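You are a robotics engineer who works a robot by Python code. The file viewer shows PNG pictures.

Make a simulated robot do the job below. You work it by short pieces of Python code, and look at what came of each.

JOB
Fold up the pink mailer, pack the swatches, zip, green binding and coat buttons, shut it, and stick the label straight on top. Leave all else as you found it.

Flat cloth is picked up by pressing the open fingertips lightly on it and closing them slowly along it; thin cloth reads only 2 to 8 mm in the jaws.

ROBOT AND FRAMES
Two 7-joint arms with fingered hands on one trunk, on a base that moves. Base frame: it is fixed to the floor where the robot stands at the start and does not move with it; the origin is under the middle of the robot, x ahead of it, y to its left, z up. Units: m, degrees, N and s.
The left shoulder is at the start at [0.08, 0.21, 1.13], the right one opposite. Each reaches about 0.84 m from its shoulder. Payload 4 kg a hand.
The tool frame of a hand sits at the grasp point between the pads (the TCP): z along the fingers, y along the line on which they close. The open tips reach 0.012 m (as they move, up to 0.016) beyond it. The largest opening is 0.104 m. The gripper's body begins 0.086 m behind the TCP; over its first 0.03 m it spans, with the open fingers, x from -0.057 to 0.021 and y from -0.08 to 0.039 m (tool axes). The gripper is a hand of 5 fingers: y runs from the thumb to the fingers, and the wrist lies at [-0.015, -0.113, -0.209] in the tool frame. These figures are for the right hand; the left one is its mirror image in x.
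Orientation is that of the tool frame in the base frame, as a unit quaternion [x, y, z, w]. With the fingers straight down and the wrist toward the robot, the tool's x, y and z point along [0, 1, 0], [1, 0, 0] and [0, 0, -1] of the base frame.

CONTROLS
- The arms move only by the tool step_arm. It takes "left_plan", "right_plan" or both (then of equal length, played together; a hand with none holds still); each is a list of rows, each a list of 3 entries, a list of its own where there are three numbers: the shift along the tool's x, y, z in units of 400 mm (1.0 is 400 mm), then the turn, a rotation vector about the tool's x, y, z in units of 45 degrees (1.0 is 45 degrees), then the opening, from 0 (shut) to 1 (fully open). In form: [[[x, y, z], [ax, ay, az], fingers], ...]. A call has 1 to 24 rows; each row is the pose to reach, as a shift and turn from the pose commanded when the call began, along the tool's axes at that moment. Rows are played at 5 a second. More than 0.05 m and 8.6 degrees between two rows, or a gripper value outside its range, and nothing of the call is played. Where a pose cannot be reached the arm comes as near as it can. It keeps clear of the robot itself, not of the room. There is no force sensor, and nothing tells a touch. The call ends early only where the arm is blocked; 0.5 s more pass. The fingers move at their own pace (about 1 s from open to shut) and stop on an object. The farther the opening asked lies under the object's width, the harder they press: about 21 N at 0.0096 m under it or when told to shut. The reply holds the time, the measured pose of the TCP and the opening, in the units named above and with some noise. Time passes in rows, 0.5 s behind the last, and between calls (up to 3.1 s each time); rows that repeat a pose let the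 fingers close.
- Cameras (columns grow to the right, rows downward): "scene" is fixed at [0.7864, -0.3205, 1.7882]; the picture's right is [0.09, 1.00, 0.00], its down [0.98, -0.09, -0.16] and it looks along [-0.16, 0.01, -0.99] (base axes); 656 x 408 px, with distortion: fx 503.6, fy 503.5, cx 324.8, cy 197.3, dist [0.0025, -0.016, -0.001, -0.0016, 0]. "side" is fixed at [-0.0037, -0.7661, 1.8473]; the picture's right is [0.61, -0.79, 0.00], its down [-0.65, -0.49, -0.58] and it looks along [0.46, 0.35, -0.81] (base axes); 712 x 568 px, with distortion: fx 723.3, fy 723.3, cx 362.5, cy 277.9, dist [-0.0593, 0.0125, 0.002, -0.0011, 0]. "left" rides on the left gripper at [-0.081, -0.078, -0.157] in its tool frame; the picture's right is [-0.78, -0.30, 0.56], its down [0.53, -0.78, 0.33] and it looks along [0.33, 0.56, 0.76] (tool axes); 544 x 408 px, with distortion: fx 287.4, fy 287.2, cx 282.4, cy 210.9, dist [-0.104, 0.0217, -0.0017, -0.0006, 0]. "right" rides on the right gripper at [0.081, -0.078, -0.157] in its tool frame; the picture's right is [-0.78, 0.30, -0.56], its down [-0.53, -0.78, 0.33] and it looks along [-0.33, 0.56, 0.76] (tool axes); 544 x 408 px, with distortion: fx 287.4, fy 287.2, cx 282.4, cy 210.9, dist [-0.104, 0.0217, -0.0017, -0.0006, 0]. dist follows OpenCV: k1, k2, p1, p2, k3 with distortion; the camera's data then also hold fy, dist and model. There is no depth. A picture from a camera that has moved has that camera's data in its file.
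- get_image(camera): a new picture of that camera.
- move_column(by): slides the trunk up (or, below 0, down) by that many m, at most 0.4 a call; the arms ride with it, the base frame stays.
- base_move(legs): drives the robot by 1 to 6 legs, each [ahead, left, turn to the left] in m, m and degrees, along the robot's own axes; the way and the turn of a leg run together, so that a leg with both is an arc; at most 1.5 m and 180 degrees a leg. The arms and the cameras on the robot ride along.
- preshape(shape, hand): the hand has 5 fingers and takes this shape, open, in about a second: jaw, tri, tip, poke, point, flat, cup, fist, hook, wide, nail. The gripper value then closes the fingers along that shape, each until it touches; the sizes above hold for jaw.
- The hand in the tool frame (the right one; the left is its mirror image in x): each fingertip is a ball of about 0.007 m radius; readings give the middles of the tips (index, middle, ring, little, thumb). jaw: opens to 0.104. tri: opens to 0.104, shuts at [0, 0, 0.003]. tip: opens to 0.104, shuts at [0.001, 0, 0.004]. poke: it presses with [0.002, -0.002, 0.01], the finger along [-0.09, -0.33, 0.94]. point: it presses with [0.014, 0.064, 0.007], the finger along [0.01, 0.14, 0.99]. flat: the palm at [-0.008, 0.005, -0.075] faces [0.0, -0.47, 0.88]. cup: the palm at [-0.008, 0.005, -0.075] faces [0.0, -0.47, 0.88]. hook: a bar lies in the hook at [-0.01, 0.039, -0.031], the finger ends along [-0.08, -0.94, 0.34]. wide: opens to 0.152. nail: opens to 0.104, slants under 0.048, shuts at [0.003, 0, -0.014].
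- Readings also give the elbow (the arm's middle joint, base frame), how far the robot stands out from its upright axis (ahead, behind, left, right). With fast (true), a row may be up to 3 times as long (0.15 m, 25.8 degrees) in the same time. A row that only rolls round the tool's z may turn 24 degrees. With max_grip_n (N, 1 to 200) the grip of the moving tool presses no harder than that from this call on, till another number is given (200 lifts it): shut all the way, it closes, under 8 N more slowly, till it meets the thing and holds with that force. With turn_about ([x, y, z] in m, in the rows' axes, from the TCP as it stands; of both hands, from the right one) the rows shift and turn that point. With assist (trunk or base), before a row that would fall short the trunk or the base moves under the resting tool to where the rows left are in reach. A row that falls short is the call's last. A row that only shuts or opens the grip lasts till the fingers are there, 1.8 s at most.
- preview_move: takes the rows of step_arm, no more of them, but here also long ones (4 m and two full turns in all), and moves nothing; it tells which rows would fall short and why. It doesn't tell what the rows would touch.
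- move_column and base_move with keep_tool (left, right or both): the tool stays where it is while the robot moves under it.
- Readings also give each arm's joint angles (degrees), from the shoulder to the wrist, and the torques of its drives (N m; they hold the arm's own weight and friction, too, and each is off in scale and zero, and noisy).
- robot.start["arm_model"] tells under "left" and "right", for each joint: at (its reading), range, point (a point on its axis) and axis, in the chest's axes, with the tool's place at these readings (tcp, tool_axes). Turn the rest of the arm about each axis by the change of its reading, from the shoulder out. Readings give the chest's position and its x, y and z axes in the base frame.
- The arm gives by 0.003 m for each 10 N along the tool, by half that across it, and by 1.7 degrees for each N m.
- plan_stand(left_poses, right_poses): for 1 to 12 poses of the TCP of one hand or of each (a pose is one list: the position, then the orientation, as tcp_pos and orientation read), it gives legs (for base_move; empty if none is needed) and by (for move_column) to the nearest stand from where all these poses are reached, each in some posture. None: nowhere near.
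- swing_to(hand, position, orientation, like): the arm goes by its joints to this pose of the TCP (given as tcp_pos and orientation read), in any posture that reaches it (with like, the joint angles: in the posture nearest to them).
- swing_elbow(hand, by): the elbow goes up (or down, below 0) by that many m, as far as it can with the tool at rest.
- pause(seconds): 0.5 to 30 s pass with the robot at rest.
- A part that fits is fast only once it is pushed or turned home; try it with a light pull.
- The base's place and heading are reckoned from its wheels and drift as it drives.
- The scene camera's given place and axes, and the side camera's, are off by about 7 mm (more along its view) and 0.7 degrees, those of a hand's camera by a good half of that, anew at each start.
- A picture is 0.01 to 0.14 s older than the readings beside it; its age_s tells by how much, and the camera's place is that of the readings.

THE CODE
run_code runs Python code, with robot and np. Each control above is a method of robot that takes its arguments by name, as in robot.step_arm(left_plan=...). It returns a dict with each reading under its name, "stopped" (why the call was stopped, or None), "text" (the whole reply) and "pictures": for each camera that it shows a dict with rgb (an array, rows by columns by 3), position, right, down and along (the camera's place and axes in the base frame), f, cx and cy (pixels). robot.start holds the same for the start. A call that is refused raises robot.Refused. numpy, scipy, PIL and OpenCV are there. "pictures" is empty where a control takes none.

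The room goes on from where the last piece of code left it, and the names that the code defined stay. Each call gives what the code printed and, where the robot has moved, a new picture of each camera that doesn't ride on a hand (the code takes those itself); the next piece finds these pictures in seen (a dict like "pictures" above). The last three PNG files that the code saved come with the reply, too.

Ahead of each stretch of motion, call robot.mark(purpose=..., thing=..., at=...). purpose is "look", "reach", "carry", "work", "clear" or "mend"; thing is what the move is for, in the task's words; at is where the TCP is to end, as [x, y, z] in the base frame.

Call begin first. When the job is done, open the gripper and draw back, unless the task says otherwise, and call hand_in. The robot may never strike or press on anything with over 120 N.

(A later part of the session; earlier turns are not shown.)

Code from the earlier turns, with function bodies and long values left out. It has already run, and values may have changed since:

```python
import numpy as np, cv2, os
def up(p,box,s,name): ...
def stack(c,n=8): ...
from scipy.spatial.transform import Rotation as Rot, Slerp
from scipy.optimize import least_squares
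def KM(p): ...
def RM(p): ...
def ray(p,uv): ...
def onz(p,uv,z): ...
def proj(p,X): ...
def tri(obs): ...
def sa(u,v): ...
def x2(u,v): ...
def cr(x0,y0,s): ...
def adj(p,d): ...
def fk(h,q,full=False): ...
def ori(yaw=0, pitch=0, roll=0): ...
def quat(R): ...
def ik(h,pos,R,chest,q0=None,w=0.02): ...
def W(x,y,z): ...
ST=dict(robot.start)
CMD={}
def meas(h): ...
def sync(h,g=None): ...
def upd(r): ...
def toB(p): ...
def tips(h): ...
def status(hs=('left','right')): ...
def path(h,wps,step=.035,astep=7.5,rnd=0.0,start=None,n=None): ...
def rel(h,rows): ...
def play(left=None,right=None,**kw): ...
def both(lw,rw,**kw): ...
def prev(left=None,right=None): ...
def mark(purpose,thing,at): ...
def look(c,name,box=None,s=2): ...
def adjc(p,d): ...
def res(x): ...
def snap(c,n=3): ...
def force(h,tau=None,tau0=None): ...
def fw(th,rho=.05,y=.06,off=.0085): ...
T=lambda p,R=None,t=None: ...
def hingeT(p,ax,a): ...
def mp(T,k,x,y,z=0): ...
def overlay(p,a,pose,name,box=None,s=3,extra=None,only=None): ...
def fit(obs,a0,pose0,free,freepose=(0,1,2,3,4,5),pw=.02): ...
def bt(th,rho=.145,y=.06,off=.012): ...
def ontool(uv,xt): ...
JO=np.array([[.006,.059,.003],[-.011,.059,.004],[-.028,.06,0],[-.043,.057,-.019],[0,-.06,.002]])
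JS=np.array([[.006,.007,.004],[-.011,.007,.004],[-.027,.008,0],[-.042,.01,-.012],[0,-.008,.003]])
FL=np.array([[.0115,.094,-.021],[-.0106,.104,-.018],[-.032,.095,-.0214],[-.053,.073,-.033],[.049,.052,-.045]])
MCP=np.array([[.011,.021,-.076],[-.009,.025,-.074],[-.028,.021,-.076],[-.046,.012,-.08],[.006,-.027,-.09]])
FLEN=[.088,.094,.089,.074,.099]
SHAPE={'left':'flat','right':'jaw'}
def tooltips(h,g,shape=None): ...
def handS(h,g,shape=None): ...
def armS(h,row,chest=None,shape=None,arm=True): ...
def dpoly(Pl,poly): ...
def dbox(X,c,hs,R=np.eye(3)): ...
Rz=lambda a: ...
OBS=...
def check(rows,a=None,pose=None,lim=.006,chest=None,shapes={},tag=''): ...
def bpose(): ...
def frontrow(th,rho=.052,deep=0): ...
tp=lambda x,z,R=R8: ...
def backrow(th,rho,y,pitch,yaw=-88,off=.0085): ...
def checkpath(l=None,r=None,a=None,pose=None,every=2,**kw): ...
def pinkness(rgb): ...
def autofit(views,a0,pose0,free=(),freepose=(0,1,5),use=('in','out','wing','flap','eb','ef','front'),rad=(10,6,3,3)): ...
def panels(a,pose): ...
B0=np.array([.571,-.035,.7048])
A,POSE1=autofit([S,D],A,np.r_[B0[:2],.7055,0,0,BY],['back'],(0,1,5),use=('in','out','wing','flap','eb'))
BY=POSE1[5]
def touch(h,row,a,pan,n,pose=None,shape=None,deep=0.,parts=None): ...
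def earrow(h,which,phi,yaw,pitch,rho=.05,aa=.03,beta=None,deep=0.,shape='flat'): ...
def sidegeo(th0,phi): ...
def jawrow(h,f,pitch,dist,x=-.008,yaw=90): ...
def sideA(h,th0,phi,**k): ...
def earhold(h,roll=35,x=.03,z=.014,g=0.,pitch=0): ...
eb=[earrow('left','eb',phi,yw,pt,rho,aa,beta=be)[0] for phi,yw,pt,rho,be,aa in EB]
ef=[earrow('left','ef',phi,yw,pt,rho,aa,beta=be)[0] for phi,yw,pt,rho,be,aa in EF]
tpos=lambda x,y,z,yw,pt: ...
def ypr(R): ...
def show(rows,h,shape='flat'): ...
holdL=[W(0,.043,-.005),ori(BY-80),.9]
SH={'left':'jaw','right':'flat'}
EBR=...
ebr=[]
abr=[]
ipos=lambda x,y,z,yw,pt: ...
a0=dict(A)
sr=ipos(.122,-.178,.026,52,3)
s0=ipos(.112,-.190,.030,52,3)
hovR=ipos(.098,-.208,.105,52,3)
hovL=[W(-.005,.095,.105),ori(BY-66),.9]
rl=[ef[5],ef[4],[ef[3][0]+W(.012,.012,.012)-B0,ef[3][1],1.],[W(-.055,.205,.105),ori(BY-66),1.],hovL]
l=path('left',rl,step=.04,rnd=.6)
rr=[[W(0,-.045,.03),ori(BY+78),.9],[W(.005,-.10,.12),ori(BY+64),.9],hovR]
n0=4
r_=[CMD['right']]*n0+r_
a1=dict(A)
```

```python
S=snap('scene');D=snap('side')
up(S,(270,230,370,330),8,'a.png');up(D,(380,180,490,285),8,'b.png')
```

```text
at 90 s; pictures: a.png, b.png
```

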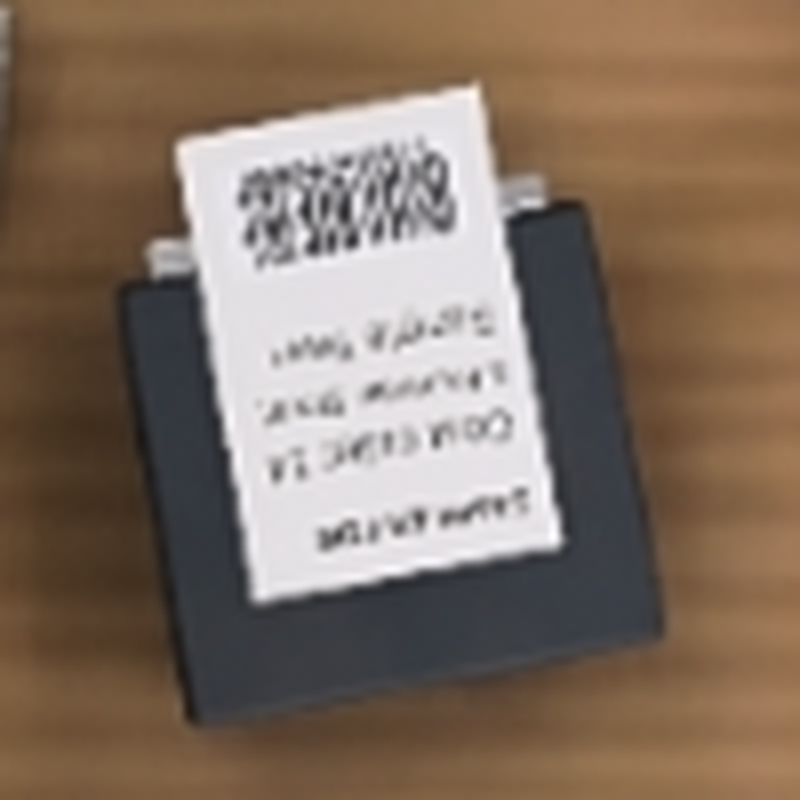

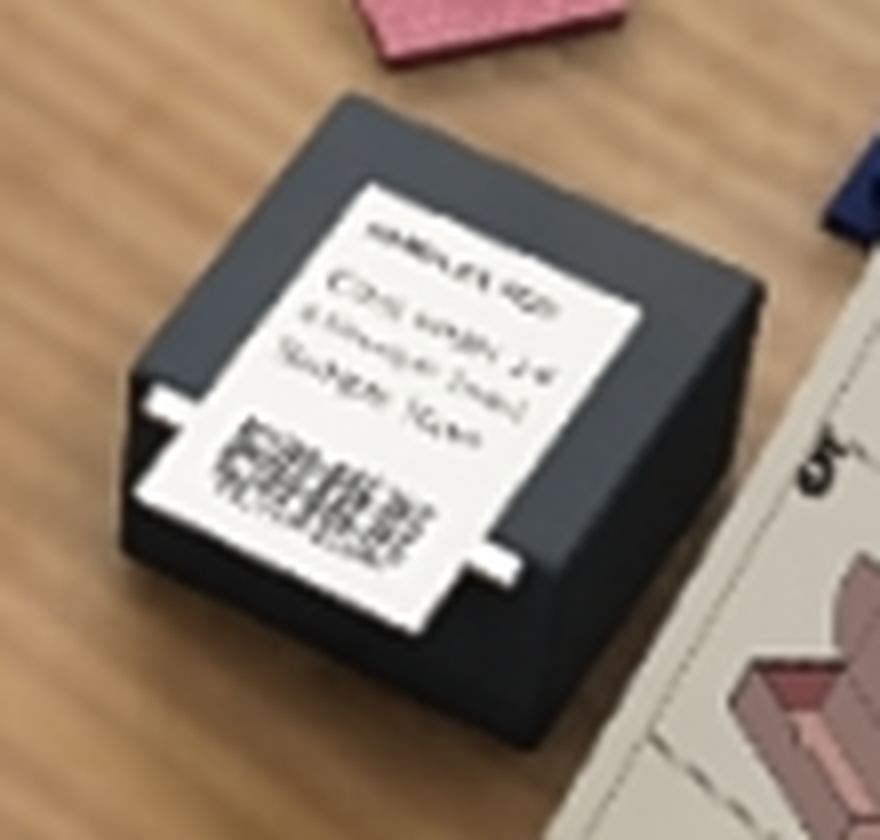

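```python
cS=lambda u,v:np.array([270+(u+.5)/8-.5,230+(v+.5)/8-.5]);cD=lambda u,v:np.array([380+(u+.5)/8-.5,180+(v+.5)/8-.5])
DP={}
for k,s,d in [('FL',(586,200),(130,372)),('FR',(116,288),(552,572)),('BR',(192,728),(768,282)),('BL',(668,636),(348,90)),('lFL',(478,80),(134,492)),('lFR',(176,142),(418,636)),('lBR',(254,607),(643,310)),('lBL',(567,546),(370,181))]:
    X,res=tri([(S,cS(*s)),(D,cD(*d))]);DP[k]=X;print(k,X,toB(X),res)
c=np.mean([DP[k] for k in('FL','FR','BR','BL')],0);u=(DP['BL']+DP['BR']-DP['FL']-DP['FR'])/2;v=(DP['FL']+DP['BL']-DP['FR']-DP['BR'])/2
yw=np.degrees(np.arctan2(u[1],u[0]));print(c,np.linalg.norm(u),np.linalg.norm(v),yw,np.degrees(np.arctan2(-v[0],v[1])))
Rd=Rz(5.5)
OBS['dispenser']=(np.r_[c[:2],.74],np.array([.056,.06,.038]),Rd)
cl=np.mean([DP[k] for k in('lFL','lFR','lBR','lBL')],0)
OBS['label']=(np.r_[cl[:2],.778],np.array([.058,.039,.002]),Rd)
OBS['bar']=(np.r_[((DP['FL']+DP['FR'])/2)[:2]-[.004,0],.773],np.array([.005,.051,.005]),Rd)
for t,row in(('sr',sr),('s0',s0)): check({'right':row},a0,bpose(),lim=.03,shapes=SH,tag=t)
```

```text
FL [ 0.7439 -0.2816  0.7754] [ 0.189  -0.2311  0.0706] [array([-0.1,  0. ]), array([-0.1, -0.1])]
FR [ 0.7544 -0.3982  0.7777] [ 0.207  -0.3467  0.0729] [array([ 0.7, -0.5]), array([0.9, 0. ])]
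BR [ 0.8629 -0.3889  0.7752] [ 0.3147 -0.3304  0.0704] [array([ 0.2, -0.2]), array([ 0.2, -0. ])]
BL [ 0.8516 -0.2714  0.7755] [ 0.2957 -0.2139  0.0707] [array([-0., -0.]), array([-0., -0.])]
lFL [ 0.712  -0.3057  0.7793] [ 0.1587 -0.2572  0.0745] [array([-0.,  0.]), array([-0.1, -0. ])]
lFR [ 0.7203 -0.3819  0.7756] [ 0.1719 -0.3327  0.0708] [array([ 0.1, -0.1]), array([ 0.1, -0. ])]
lBR [ 0.835  -0.3709  0.7776] [ 0.2856 -0.3143  0.0728] [array([ 0.5, -0.3]), array([ 0.5, -0. ])]
lBL [ 0.8277 -0.2942  0.7783] [ 0.2734 -0.2382  0.0735] [array([-0., -0.]), array([-0., -0.])]
[ 0.8032 -0.335   0.7759] 0.108519255871014 0.11754888951620998 5.141062117550928 5.310229658271215
sr r/table:middleTip+19,indexTip+22,ringTip+22,middle+27 | r/dispenser:littleTip+21,little+27 | r/label:little+15 | r/bar:little+26,littleTip+27 | r/ebR:index+4,indexTip+13,middle+22,thumbTip+29
s0 r/table:middleTip+23,indexTip+26,ringTip+26 | r/label:little+20,littleTip+26 | r/ebR:indexTip+5,index+7,middle+23,middleTip+26
at 90 s; pictures: none, as the robot has not moved
```

```python
prev(left=l,right=r_)
mark('reach','pink mailer (base and back right ear)',hovL[0])
ok=play(l,r_);status()
if ok:
    upd(robot.preshape(shape='jaw',hand='left'));SHAPE['left']='jaw';CMD['left'][2]=1.
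    upd(robot.preshape(shape='flat',hand='right'));SHAPE['right']='flat';CMD['right'][2]=1.
status()
S=snap('scene');D=snap('side');Lc=snap('left');Rc=snap('right')
A['efL']=80
overlay(S,A,bpose(),'a.png',(290,60,620,330),4);overlay(Lc,A,bpose(),'b.png',None,2);overlay(Rc,A,bpose(),'c.png',None,2)
```

```text
left every row is in reach
left fingertips at the last pose, as now bent (base frame): [[0.593, -0.036, 0.833], [0.617, -0.04, 0.83], [0.636, -0.024, 0.834], [0.649, 0.004, 0.847], [0.553, -0.011, 0.857]]
right every row is in reach
right fingertips at the last pose, as now bent (base frame): [[0.635, -0.285, 0.78], [0.647, -0.296, 0.78], [0.66, -0.308, 0.783], [0.67, -0.319, 0.801], [0.567, -0.371, 0.775]]
t 94.0 stopped None chest [0.2108, -0.0006, 1.1779]
left tcp [0.5709 0.0559 0.8088] B [-0.0057  0.0944  0.104 ] err mm [-0.7 -0.5 -1. ] ang [-0.2 -0.2  0.2] w 0.0
   q [-15.1, 2.1, 6.1, 111.7, 31.6, -92.7, -53.1] tau [-0.29, 5.24, -0.12, 5.58, 0.77, 0.5, 0.05] elbow [0.2807, 0.2096, 0.8779]
right tcp [ 0.6031 -0.3276  0.7804] B [ 0.0514 -0.2862  0.0756] err mm [ 1.6  1.9 -3.5] ang [0.5 0.2 0.5] w 0.0972
   q [2.3, 17.7, 49.8, 93.1, 28.0, -109.6, -90.3] tau [-0.16, 5.05, -0.97, 4.94, 0.79, -0.05, 0.07] elbow [0.3676, -0.1974, 0.8892]
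t 96.7 stopped None chest [0.2109, -0.0006, 1.1779]
left tcp [0.5711 0.056  0.8086] B [-0.0055  0.0945  0.1038] err mm [-0.5 -0.4 -1.2] ang [-0.2 -0.2  0.2] w 0.1016
   q [-15.1, 2.1, 6.1, 111.7, 31.6, -92.6, -53.1] tau [-0.28, 5.25, -0.1, 5.63, 0.73, 0.47, 0.05] elbow [0.2807, 0.2096, 0.8779]
right tcp [ 0.6031 -0.3274  0.7801] B [ 0.0514 -0.286   0.0753] err mm [ 1.6  2.1 -3.8] ang [0.5 0.2 0.5] w 0.0001
   q [2.3, 17.7, 49.8, 93.1, 28.0, -109.6, -90.3] tau [0.28, 5.5, -1.25, 5.02, 0.89, -0.11, 0.06] elbow [0.3684, -0.1971, 0.8877]
at 97 s; pictures: scene, side, a.png, b.png, c.png
```

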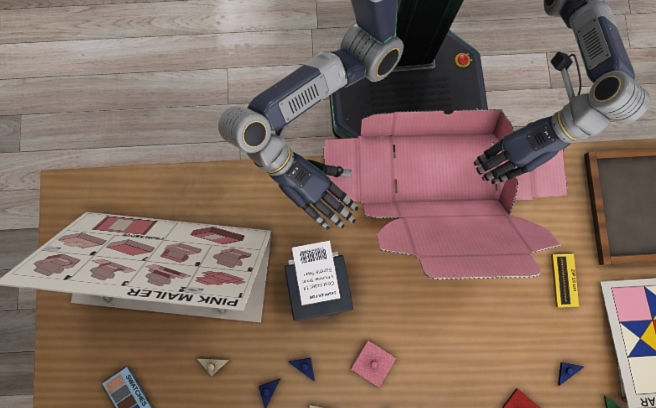

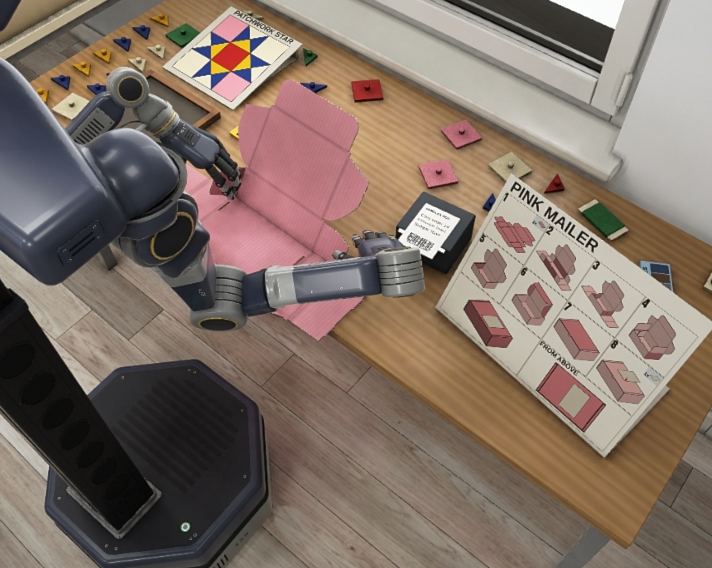

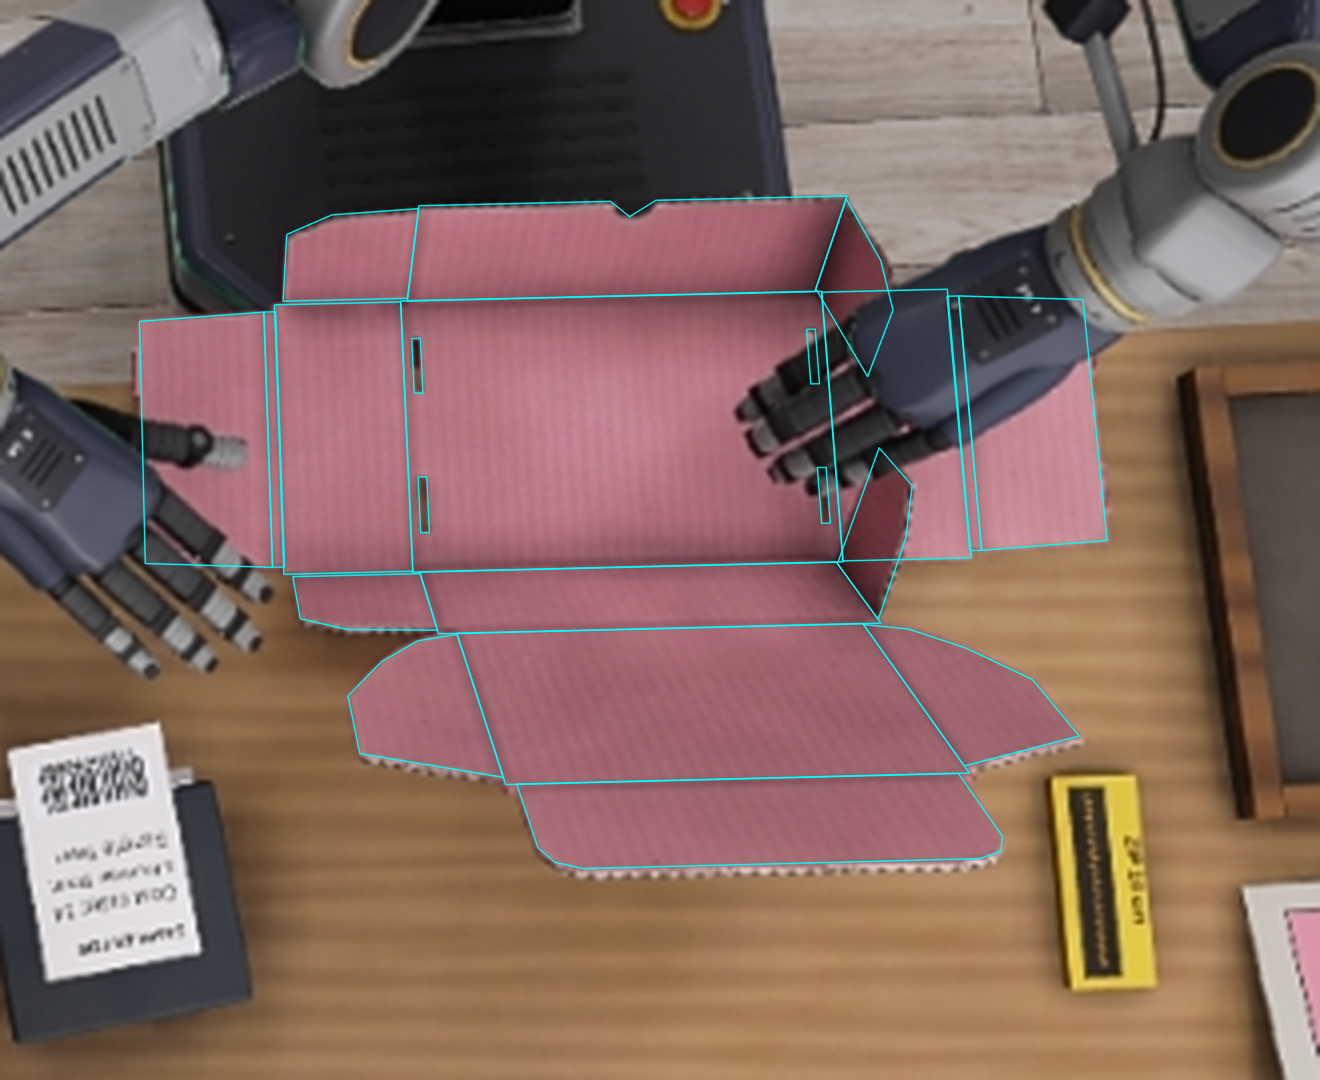

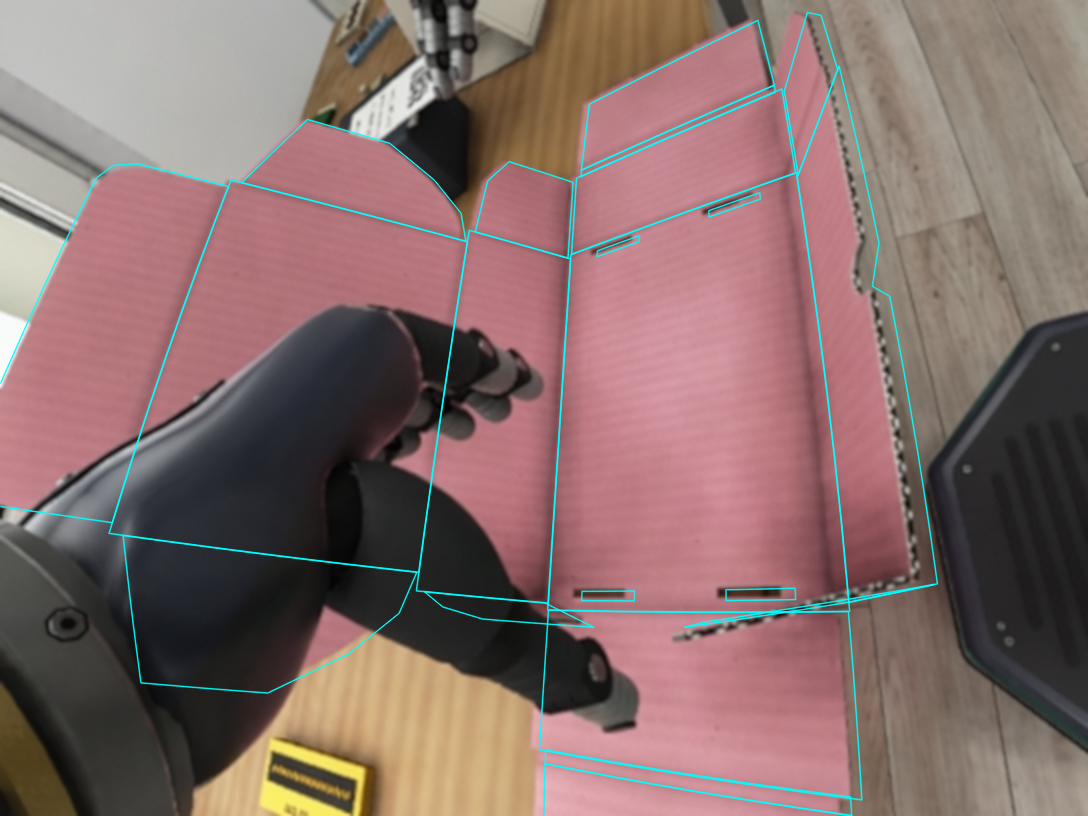

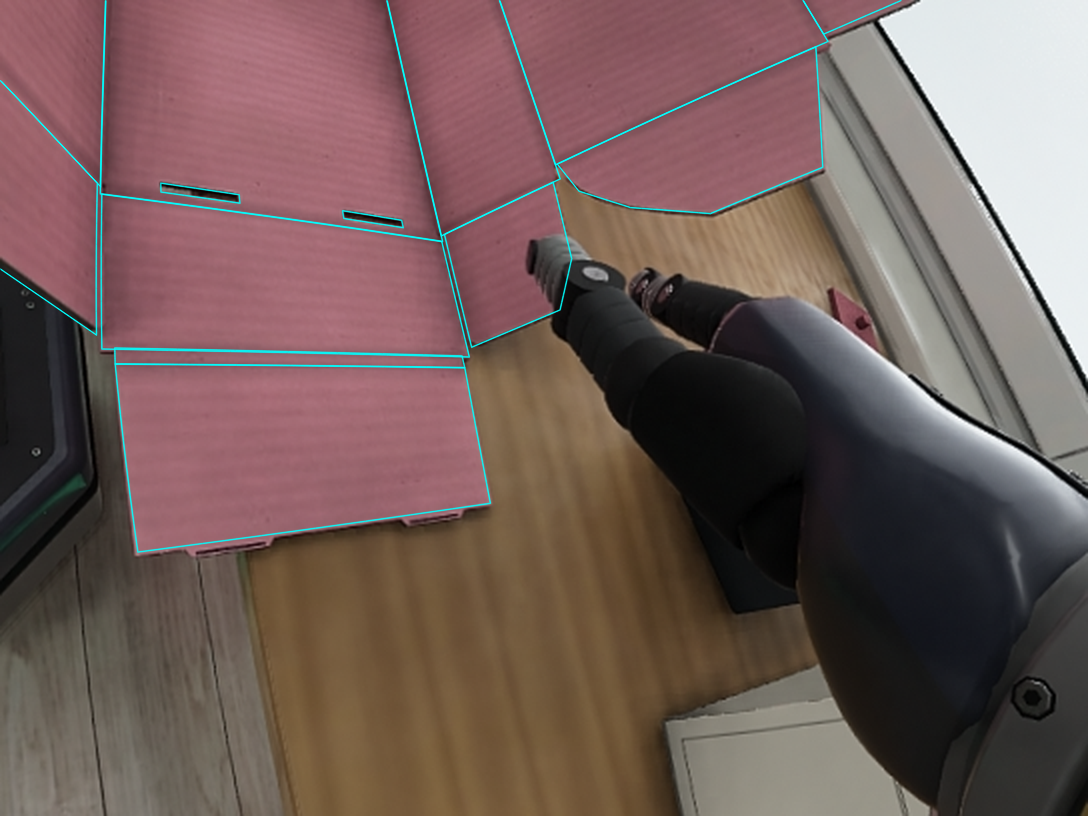

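```python
EBR=[(25,-55,3,.044,59,.036),(50,-60,2,.040,62,.03),(75,-58,0,.041,62,.028),(100,-50,-5,.045,58,.028),(125,-38,-10,.048,54,.028),(150,-28,-14,.05,50,.028)]
ebr=[];abr=[]
for phi,yw,pt,rho,beta,aa in EBR:
    row,a=earrow('right','eb',phi,yw,pt,rho,aa,beta);ebr.append(row);abr.append(a)
    check({'right':row},a,bpose(),lim=.010,tag=phi);print(toB(row[0]+row[1]@FL[0]),toB(row[0]+row[1]@FL[1]))
lw=[[W(0,.05,.07),ori(BY-76),.9],[W(0,.04,.025),ori(BY-80),.9]]
holdL=[W(0,.04,-.005),ori(BY-80),.9]
l=path('left',lw,step=.035,rnd=.5);l+=path('left',[holdL],step=.012,start=l[-1])
r_=path('right',[ipos(.102,-.204,.055,52,3),s0,sr],n=len(l),rnd=.7)
print(len(l));checkpath(l,r_,A,bpose(),every=1,lim=.01)
```

```text
25 r/ebR:index-0,indexTip+9
[ 0.0858 -0.1657  0.0242] [ 0.1097 -0.1701  0.0218]
50 r/ebR:indexTip-0,index+1
[ 0.0536 -0.1566  0.0357] [ 0.0778 -0.1589  0.033 ]
75 r/ebR:indexTip-0,index+6,middleTip+9
[ 0.0344 -0.1386  0.0441] [ 0.0584 -0.1418  0.0411]
100 r/ebR:indexTip-0,middleTip+3,index+10
[ 0.0282 -0.111   0.0522] [ 0.0514 -0.1178  0.0484]
125 r/ebR:middleTip-0,indexTip+2
[ 0.0353 -0.0819  0.0537] [ 0.0562 -0.0936  0.049 ]
150 r/ebR:middleTip-0,indexTip+7
[ 0.0502 -0.0595  0.0481] [ 0.0685 -0.0747  0.0428]
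6
0 hands middle-thumbTip 217
1 hands middle-thumbTip 195
2 hands middle-thumbTip 185
3 l/table:middleTip+7,indexTip+8,thumbTip+9 | l/base:middleTip+4,indexTip+5,thumbTip+6,ringTip+8 | r/ebR:indexTip+6 | hands middle-thumbTip 180
4 l/table:middleTip-3,indexTip-2,thumbTip-1,ringTip+1 | l/base:middleTip-6,indexTip-5,thumbTip-4,ringTip-2 | r/ebR:indexTip+4,index+6 | hands middle-thumbTip 173
5 l/table:middleTip-13,indexTip-12,thumbTip-11,ringTip-9 | l/base:ringTip-5,thumbTip-3,index-3,middle-2 | r/ebR:index+4 | hands middle-thumbTip 165
at 97 s; pictures: none, as the robot has not moved
```

```python
tauL0=np.array(ST['left_joint torques'])
mark('reach','pink mailer (base and back right ear)',sr[0])
ok=play(l,r_);status()
print(force('left',tau0=tauL0))
print([toB(t).round(4) for t in tips('right')])
S=snap('scene');Rc=snap('right')
overlay(S,A,bpose(),'a.png',(290,60,620,330),4);overlay(Rc,A,bpose(),'c.png',None,2)
```

```text
t 99.1 stopped None chest [0.209, 0.0004, 1.1786]
left tcp [ 0.5731 -0.0014  0.7124] B [0.0002 0.0374 0.0076] err mm [ 0.1 -2.6 12.6] ang [-1.6 -0.9 -0.1] w 0.0927
   q [-19.0, 3.8, 1.3, 90.1, 35.3, -77.9, -68.9] tau [-0.12, -1.79, -0.15, -3.07, -2.3, 0.48, -0.24] elbow [0.2889, 0.2099, 0.8762]
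right tcp [ 0.6279 -0.2998  0.7045] B [ 0.0744 -0.2568 -0.0003] err mm [ 0.5  1.4 -0.4] ang [0.5 0.1 0.5] w 0.0001
   q [-2.7, 13.8, 47.9, 80.8, 30.0, -92.5, -92.2] tau [0.14, 5.3, -0.83, 5.4, 0.85, -0.19, 0.08] elbow [0.3468, -0.1933, 0.8883]
[-4.4401  2.7356 28.1537]
[array([ 0.1214, -0.1778,  0.0246]), array([ 0.1452, -0.1828,  0.0217]), array([ 0.1594, -0.1999,  0.0285]), array([ 0.1602, -0.2332,  0.0366]), array([ 0.0749, -0.1885,  0.05  ])]
at 99 s; pictures: scene, side, a.png, c.png
```

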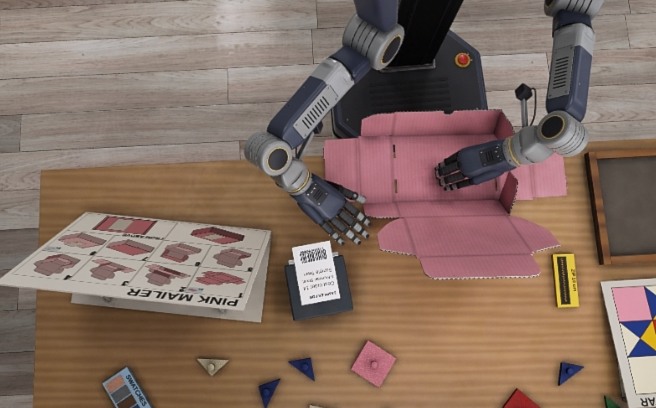

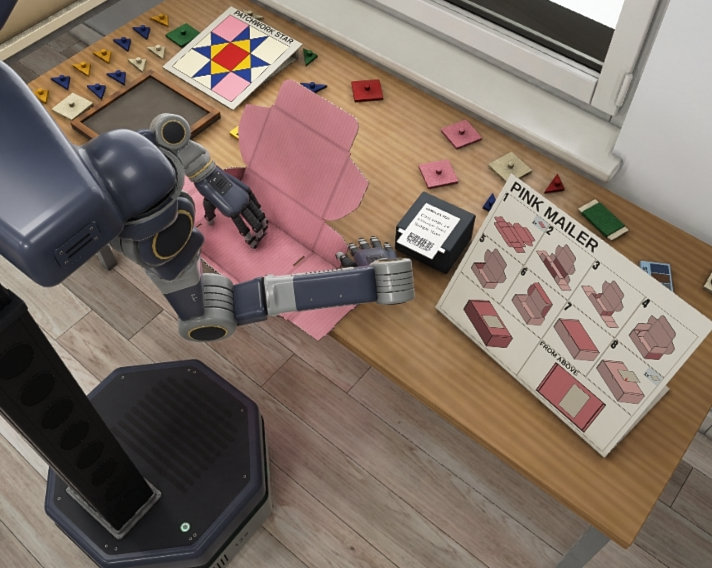

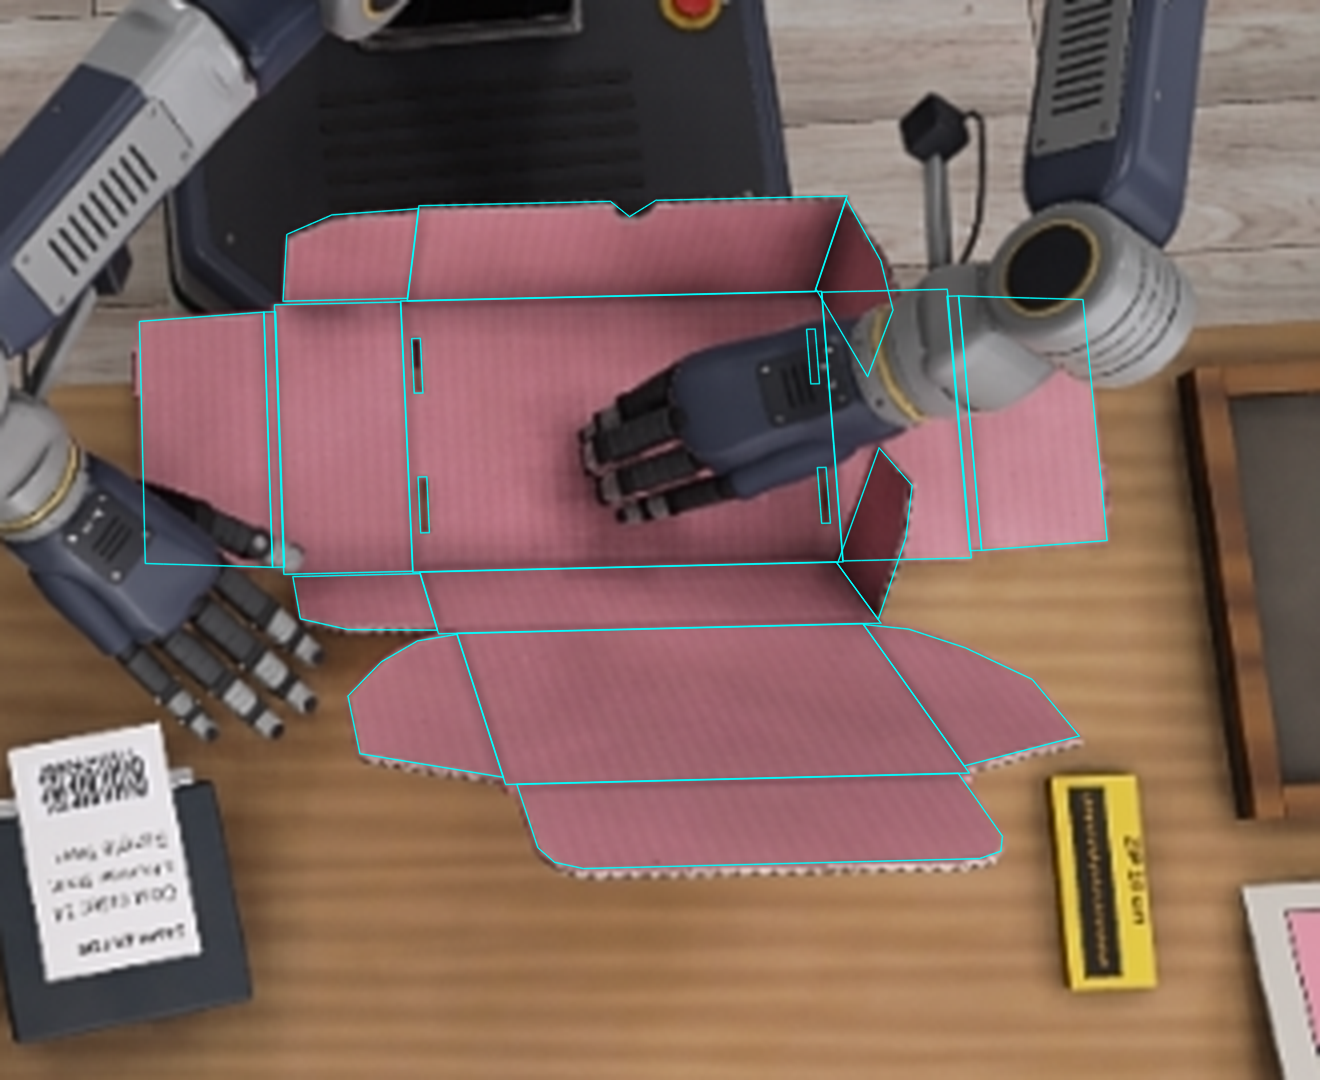

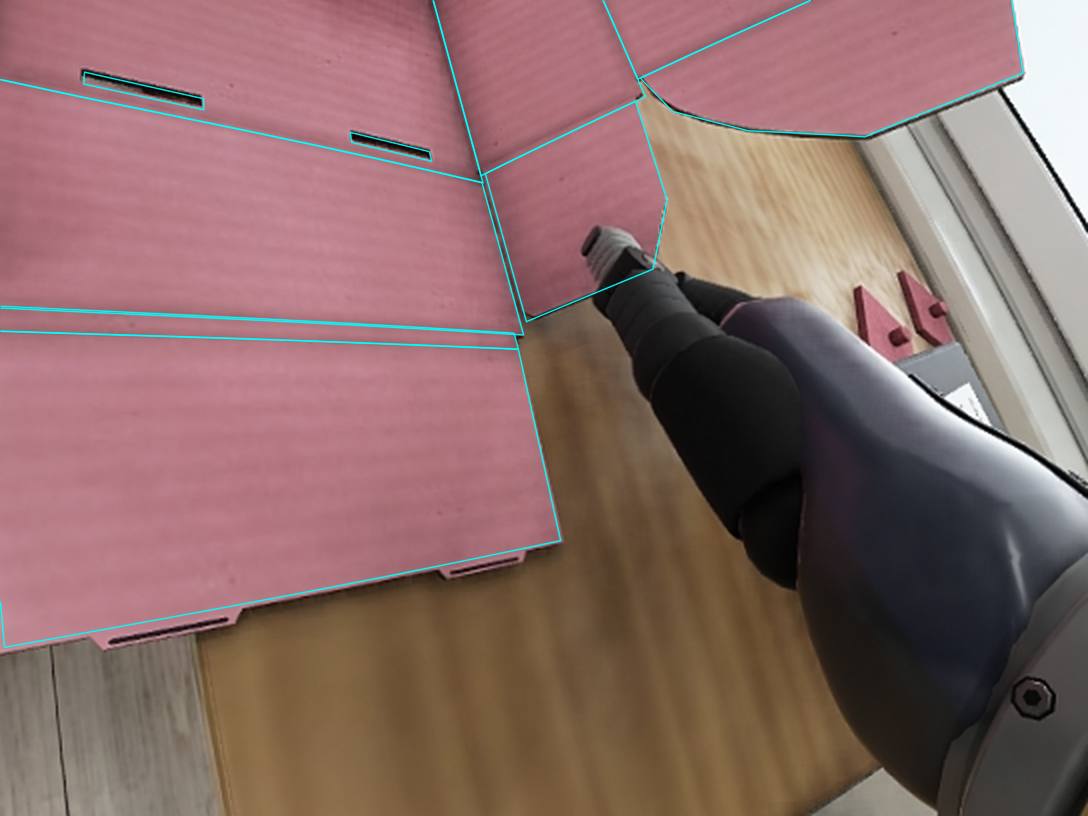

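```python
r_=path('right',[ipos(.107,-.168,.025,54,3)]+ebr,step=.018,astep=6,rnd=.5);print(len(r_))
mark('work','pink mailer (back right ear)',ebr[-1][0])
ok=play(right=r_);status()
print([toB(t).round(4) for t in tips('right')])
S=snap('scene');Rc=snap('right');Lc=snap('left')
a=abr[-1]
overlay(S,a,bpose(),'a.png',(290,60,620,330),4);overlay(Rc,a,bpose(),'c.png',None,2);overlay(Lc,a,bpose(),'b.png',None,2)
```

```text
12
t 102.8 stopped None chest [0.2089, 0.0005, 1.1802]
left tcp [ 0.574  -0.0027  0.7121] B [0.0012 0.0362 0.0073] err mm [ 1.  -3.9 12.3] ang [-1.1 -0.9  0. ] w 0.0936
   q [-19.2, 4.1, 1.1, 89.6, 34.8, -77.8, -68.6] tau [0.05, -1.87, 0.02, -2.67, -2.21, -0.09, -0.2] elbow [0.2908, 0.2064, 0.8776]
right tcp [ 0.5345 -0.1516  0.753 ] B [-0.0285 -0.115   0.0482] err mm [ 0.9 -0.2 -2.3] ang [0.1 0.1 0.5] w 0.0961
   q [-22.1, -13.1, 13.7, 116.6, 9.3, -81.7, -15.0] tau [-0.06, 2.33, 0.58, 5.95, 0.28, 0.57, 0.0] elbow [0.2031, -0.2377, 0.8917]
[array([ 0.0531, -0.0573,  0.0493]), array([ 0.0738, -0.0712,  0.0465]), array([ 0.076 , -0.0955,  0.047 ]), array([ 0.0672, -0.1244,  0.0627]), array([ 0.0106, -0.0467,  0.0798])]
at 103 s; pictures: scene, side, a.png, c.png, b.png
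```

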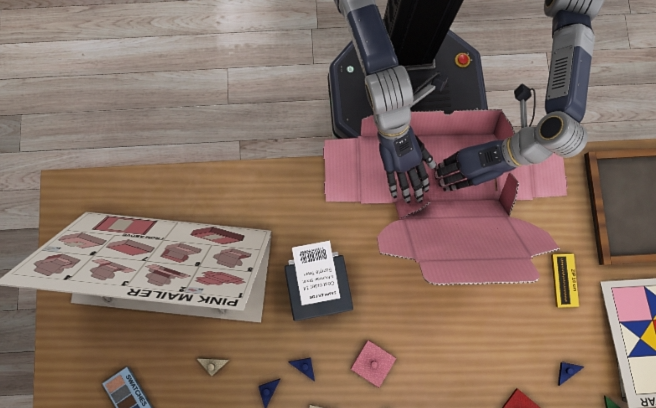

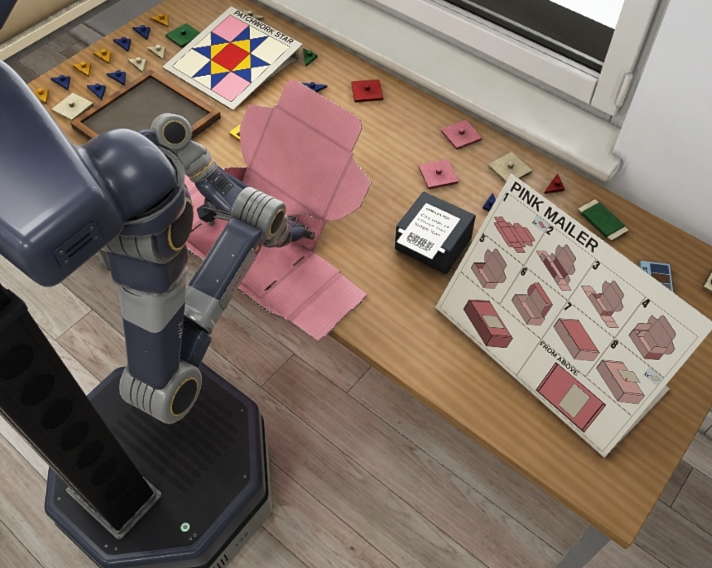

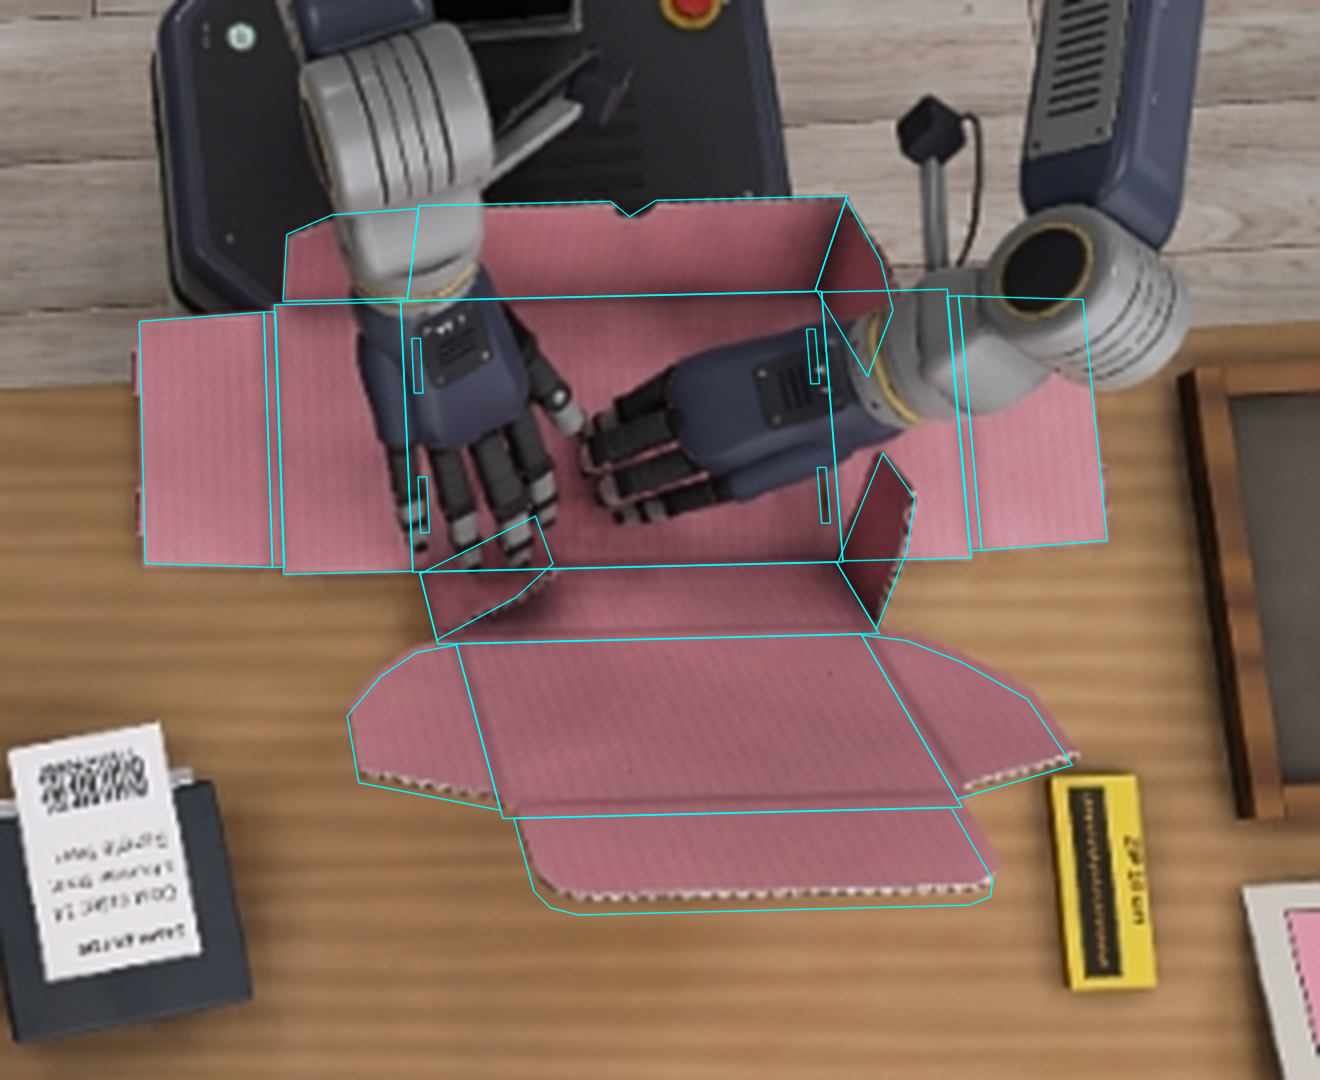

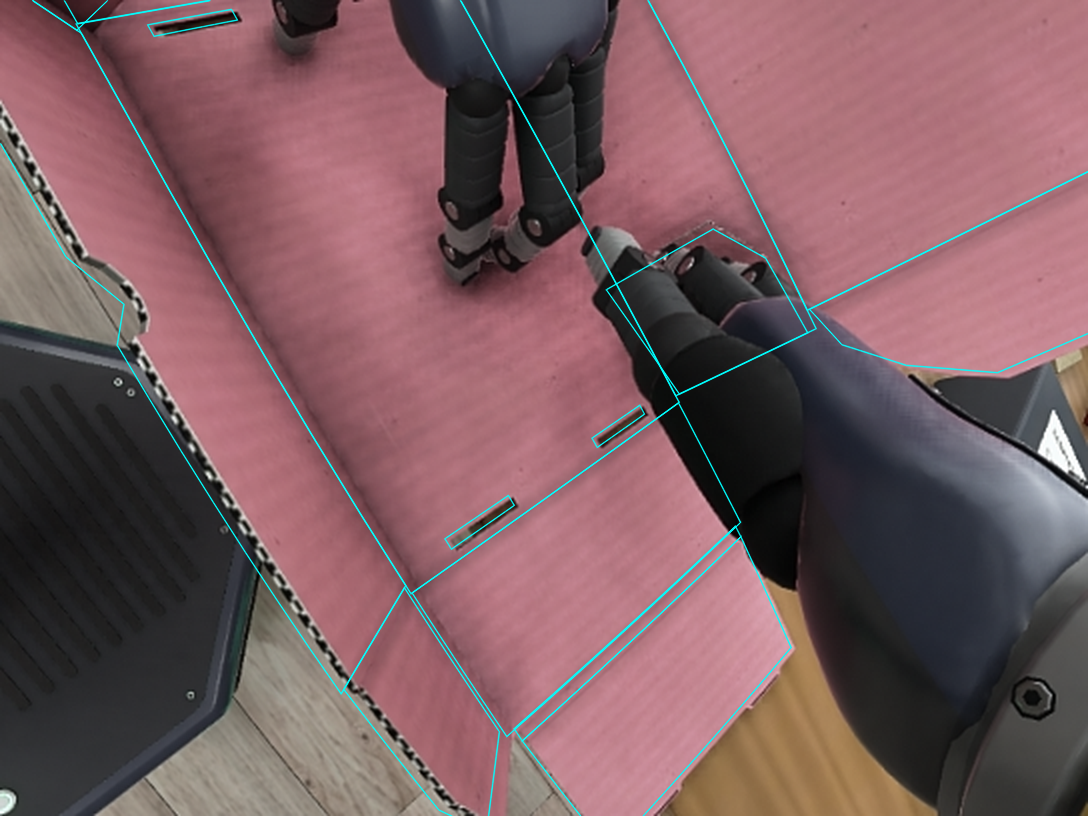

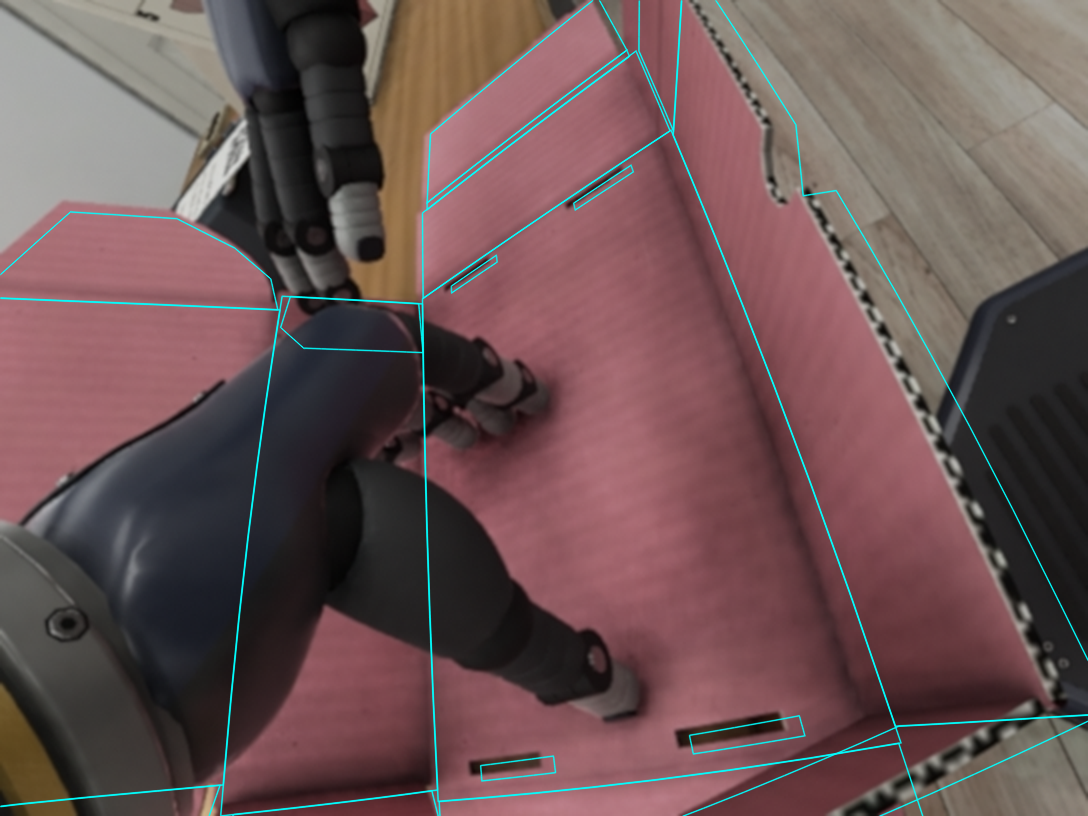

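```python
A['ebR']=81;A['back']=54;A['front']=61
EFR=[(0,-50,5,.04,61,.038),(25,-55,5,.042,66,.034),(50,-62,3,.044,68,.03),(75,-70,0,.044,67,.028),(100,-78,0,.042,64,.028),(125,-85,0,.04,60,.028),(160,-88,0,.036,55,.028)]
efr=[];afr=[]
for phi,yw,pt,rho,beta,aa in EFR:
    row,a=earrow('right','ef',phi,yw,pt,rho,aa,beta);efr.append(row);afr.append(a)
    check({'right':row},a,bpose(),lim=.008,tag=phi)
show(efr,'right')
mpos=lambda x,y,z,yw,pt:[W(x,y,z)-ori(BY+yw,pt)@FL[1],ori(BY+yw,pt),1.]
sf=[efr[0][0]+W(-.011,-.002,-.002)-B0,efr[0][1],1.]
wps=[ebr[4],ebr[3],mpos(.035,-.16,.046,56,0),mpos(-.01,-.205,.05,54,2),mpos(-.125,-.215,.04,50,5),mpos(-.14,-.19,.03,50,5),sf]
r_=path('right',wps,step=.035,rnd=.5);print(len(r_))
for i,row in enumerate(r_): check({'right':row},A,bpose(),lim=.012,tag=i)
```

```text
0 r/efR:ringTip-0,ring+2
25 r/efR:ringTip-0,middleTip+2,ring+6
50 r/efR:middleTip-0,ringTip+4
75 r/efR:middleTip-0,indexTip+7
100 r/efR:middleTip-0,indexTip+1
125 r/efR:indexTip-0,middleTip+4
160 r/efR:indexTip-0,index+7
[-0.186 -0.225 -0.003] [50.  5.  0.] 1.0 midtip [-0.112 -0.153  0.024]
[-0.151 -0.234  0.007] [55.  5.  0.] 1.0 midtip [-0.084 -0.156  0.034]
[-0.119 -0.235  0.015] [62.  3.  0.] 1.0 midtip [-0.062 -0.149  0.038]
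[-0.096 -0.228  0.023] [70.  0.  0.] 1.0 midtip [-0.05  -0.134  0.041]
[-0.082 -0.215  0.026] [78.  0.  0.] 1.0 midtip [-0.05  -0.115  0.044]
[-0.075 -0.204  0.027] [85.  0.  0.] 1.0 midtip [-0.055 -0.101  0.045]
[-0.079 -0.191  0.024] [88.  0.  0.] 1.0 midtip [-0.065 -0.087  0.042]
12
0 r/ebR:ring-3,ringTip+3,littleTip+7,little+8
1 r/ebR:ringTip-7,ring-4,middle+3
2 r/ebR:middle-8,middleTip-2,ringTip+6,index+7
3 r/ebR:indexTip+4,middleTip+9
4 
5 
6 
7 
8 
9 
10 
11 r/efR:ringTip+10
at 103 s; pictures: none, as the robot has not moved
```

```python
mark('reach','pink mailer (front right ear)',sf[0])
ok=play(right=r_);status()
S=snap('scene');Rc=snap('right');Lc=snap('left');D=snap('side')
overlay(S,A,bpose(),'a.png',(290,60,620,330),4);overlay(Rc,A,bpose(),'c.png',None,2)
```

```text
t 105.7 stopped None chest [0.2084, 0.0005, 1.1797]
left tcp [ 0.5739 -0.0027  0.7121] B [0.0011 0.0362 0.0073] err mm [ 0.9 -3.9 12.3] ang [-1.1 -0.9  0. ] w 0.0936
   q [-19.2, 4.1, 1.1, 89.7, 34.8, -77.8, -68.6] tau [0.18, -2.3, 0.04, -2.47, -1.99, -0.11, -0.24] elbow [0.2908, 0.2064, 0.8776]
right tcp [ 0.3598 -0.2528  0.6965] B [-0.1962 -0.2274 -0.0083] err mm [ 0.4 -0.7 -2.8] ang [-0.1  0.2  0.4] w 0.0961
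   q [13.3, -43.1, 34.1, 108.0, 66.3, -79.4, -105.2] tau [0.5, -2.88, 1.29, 5.37, 0.9, -0.39, 0.01] elbow [0.0788, -0.1489, 0.9704]
at 106 s; pictures: scene, side, a.png, c.png
```

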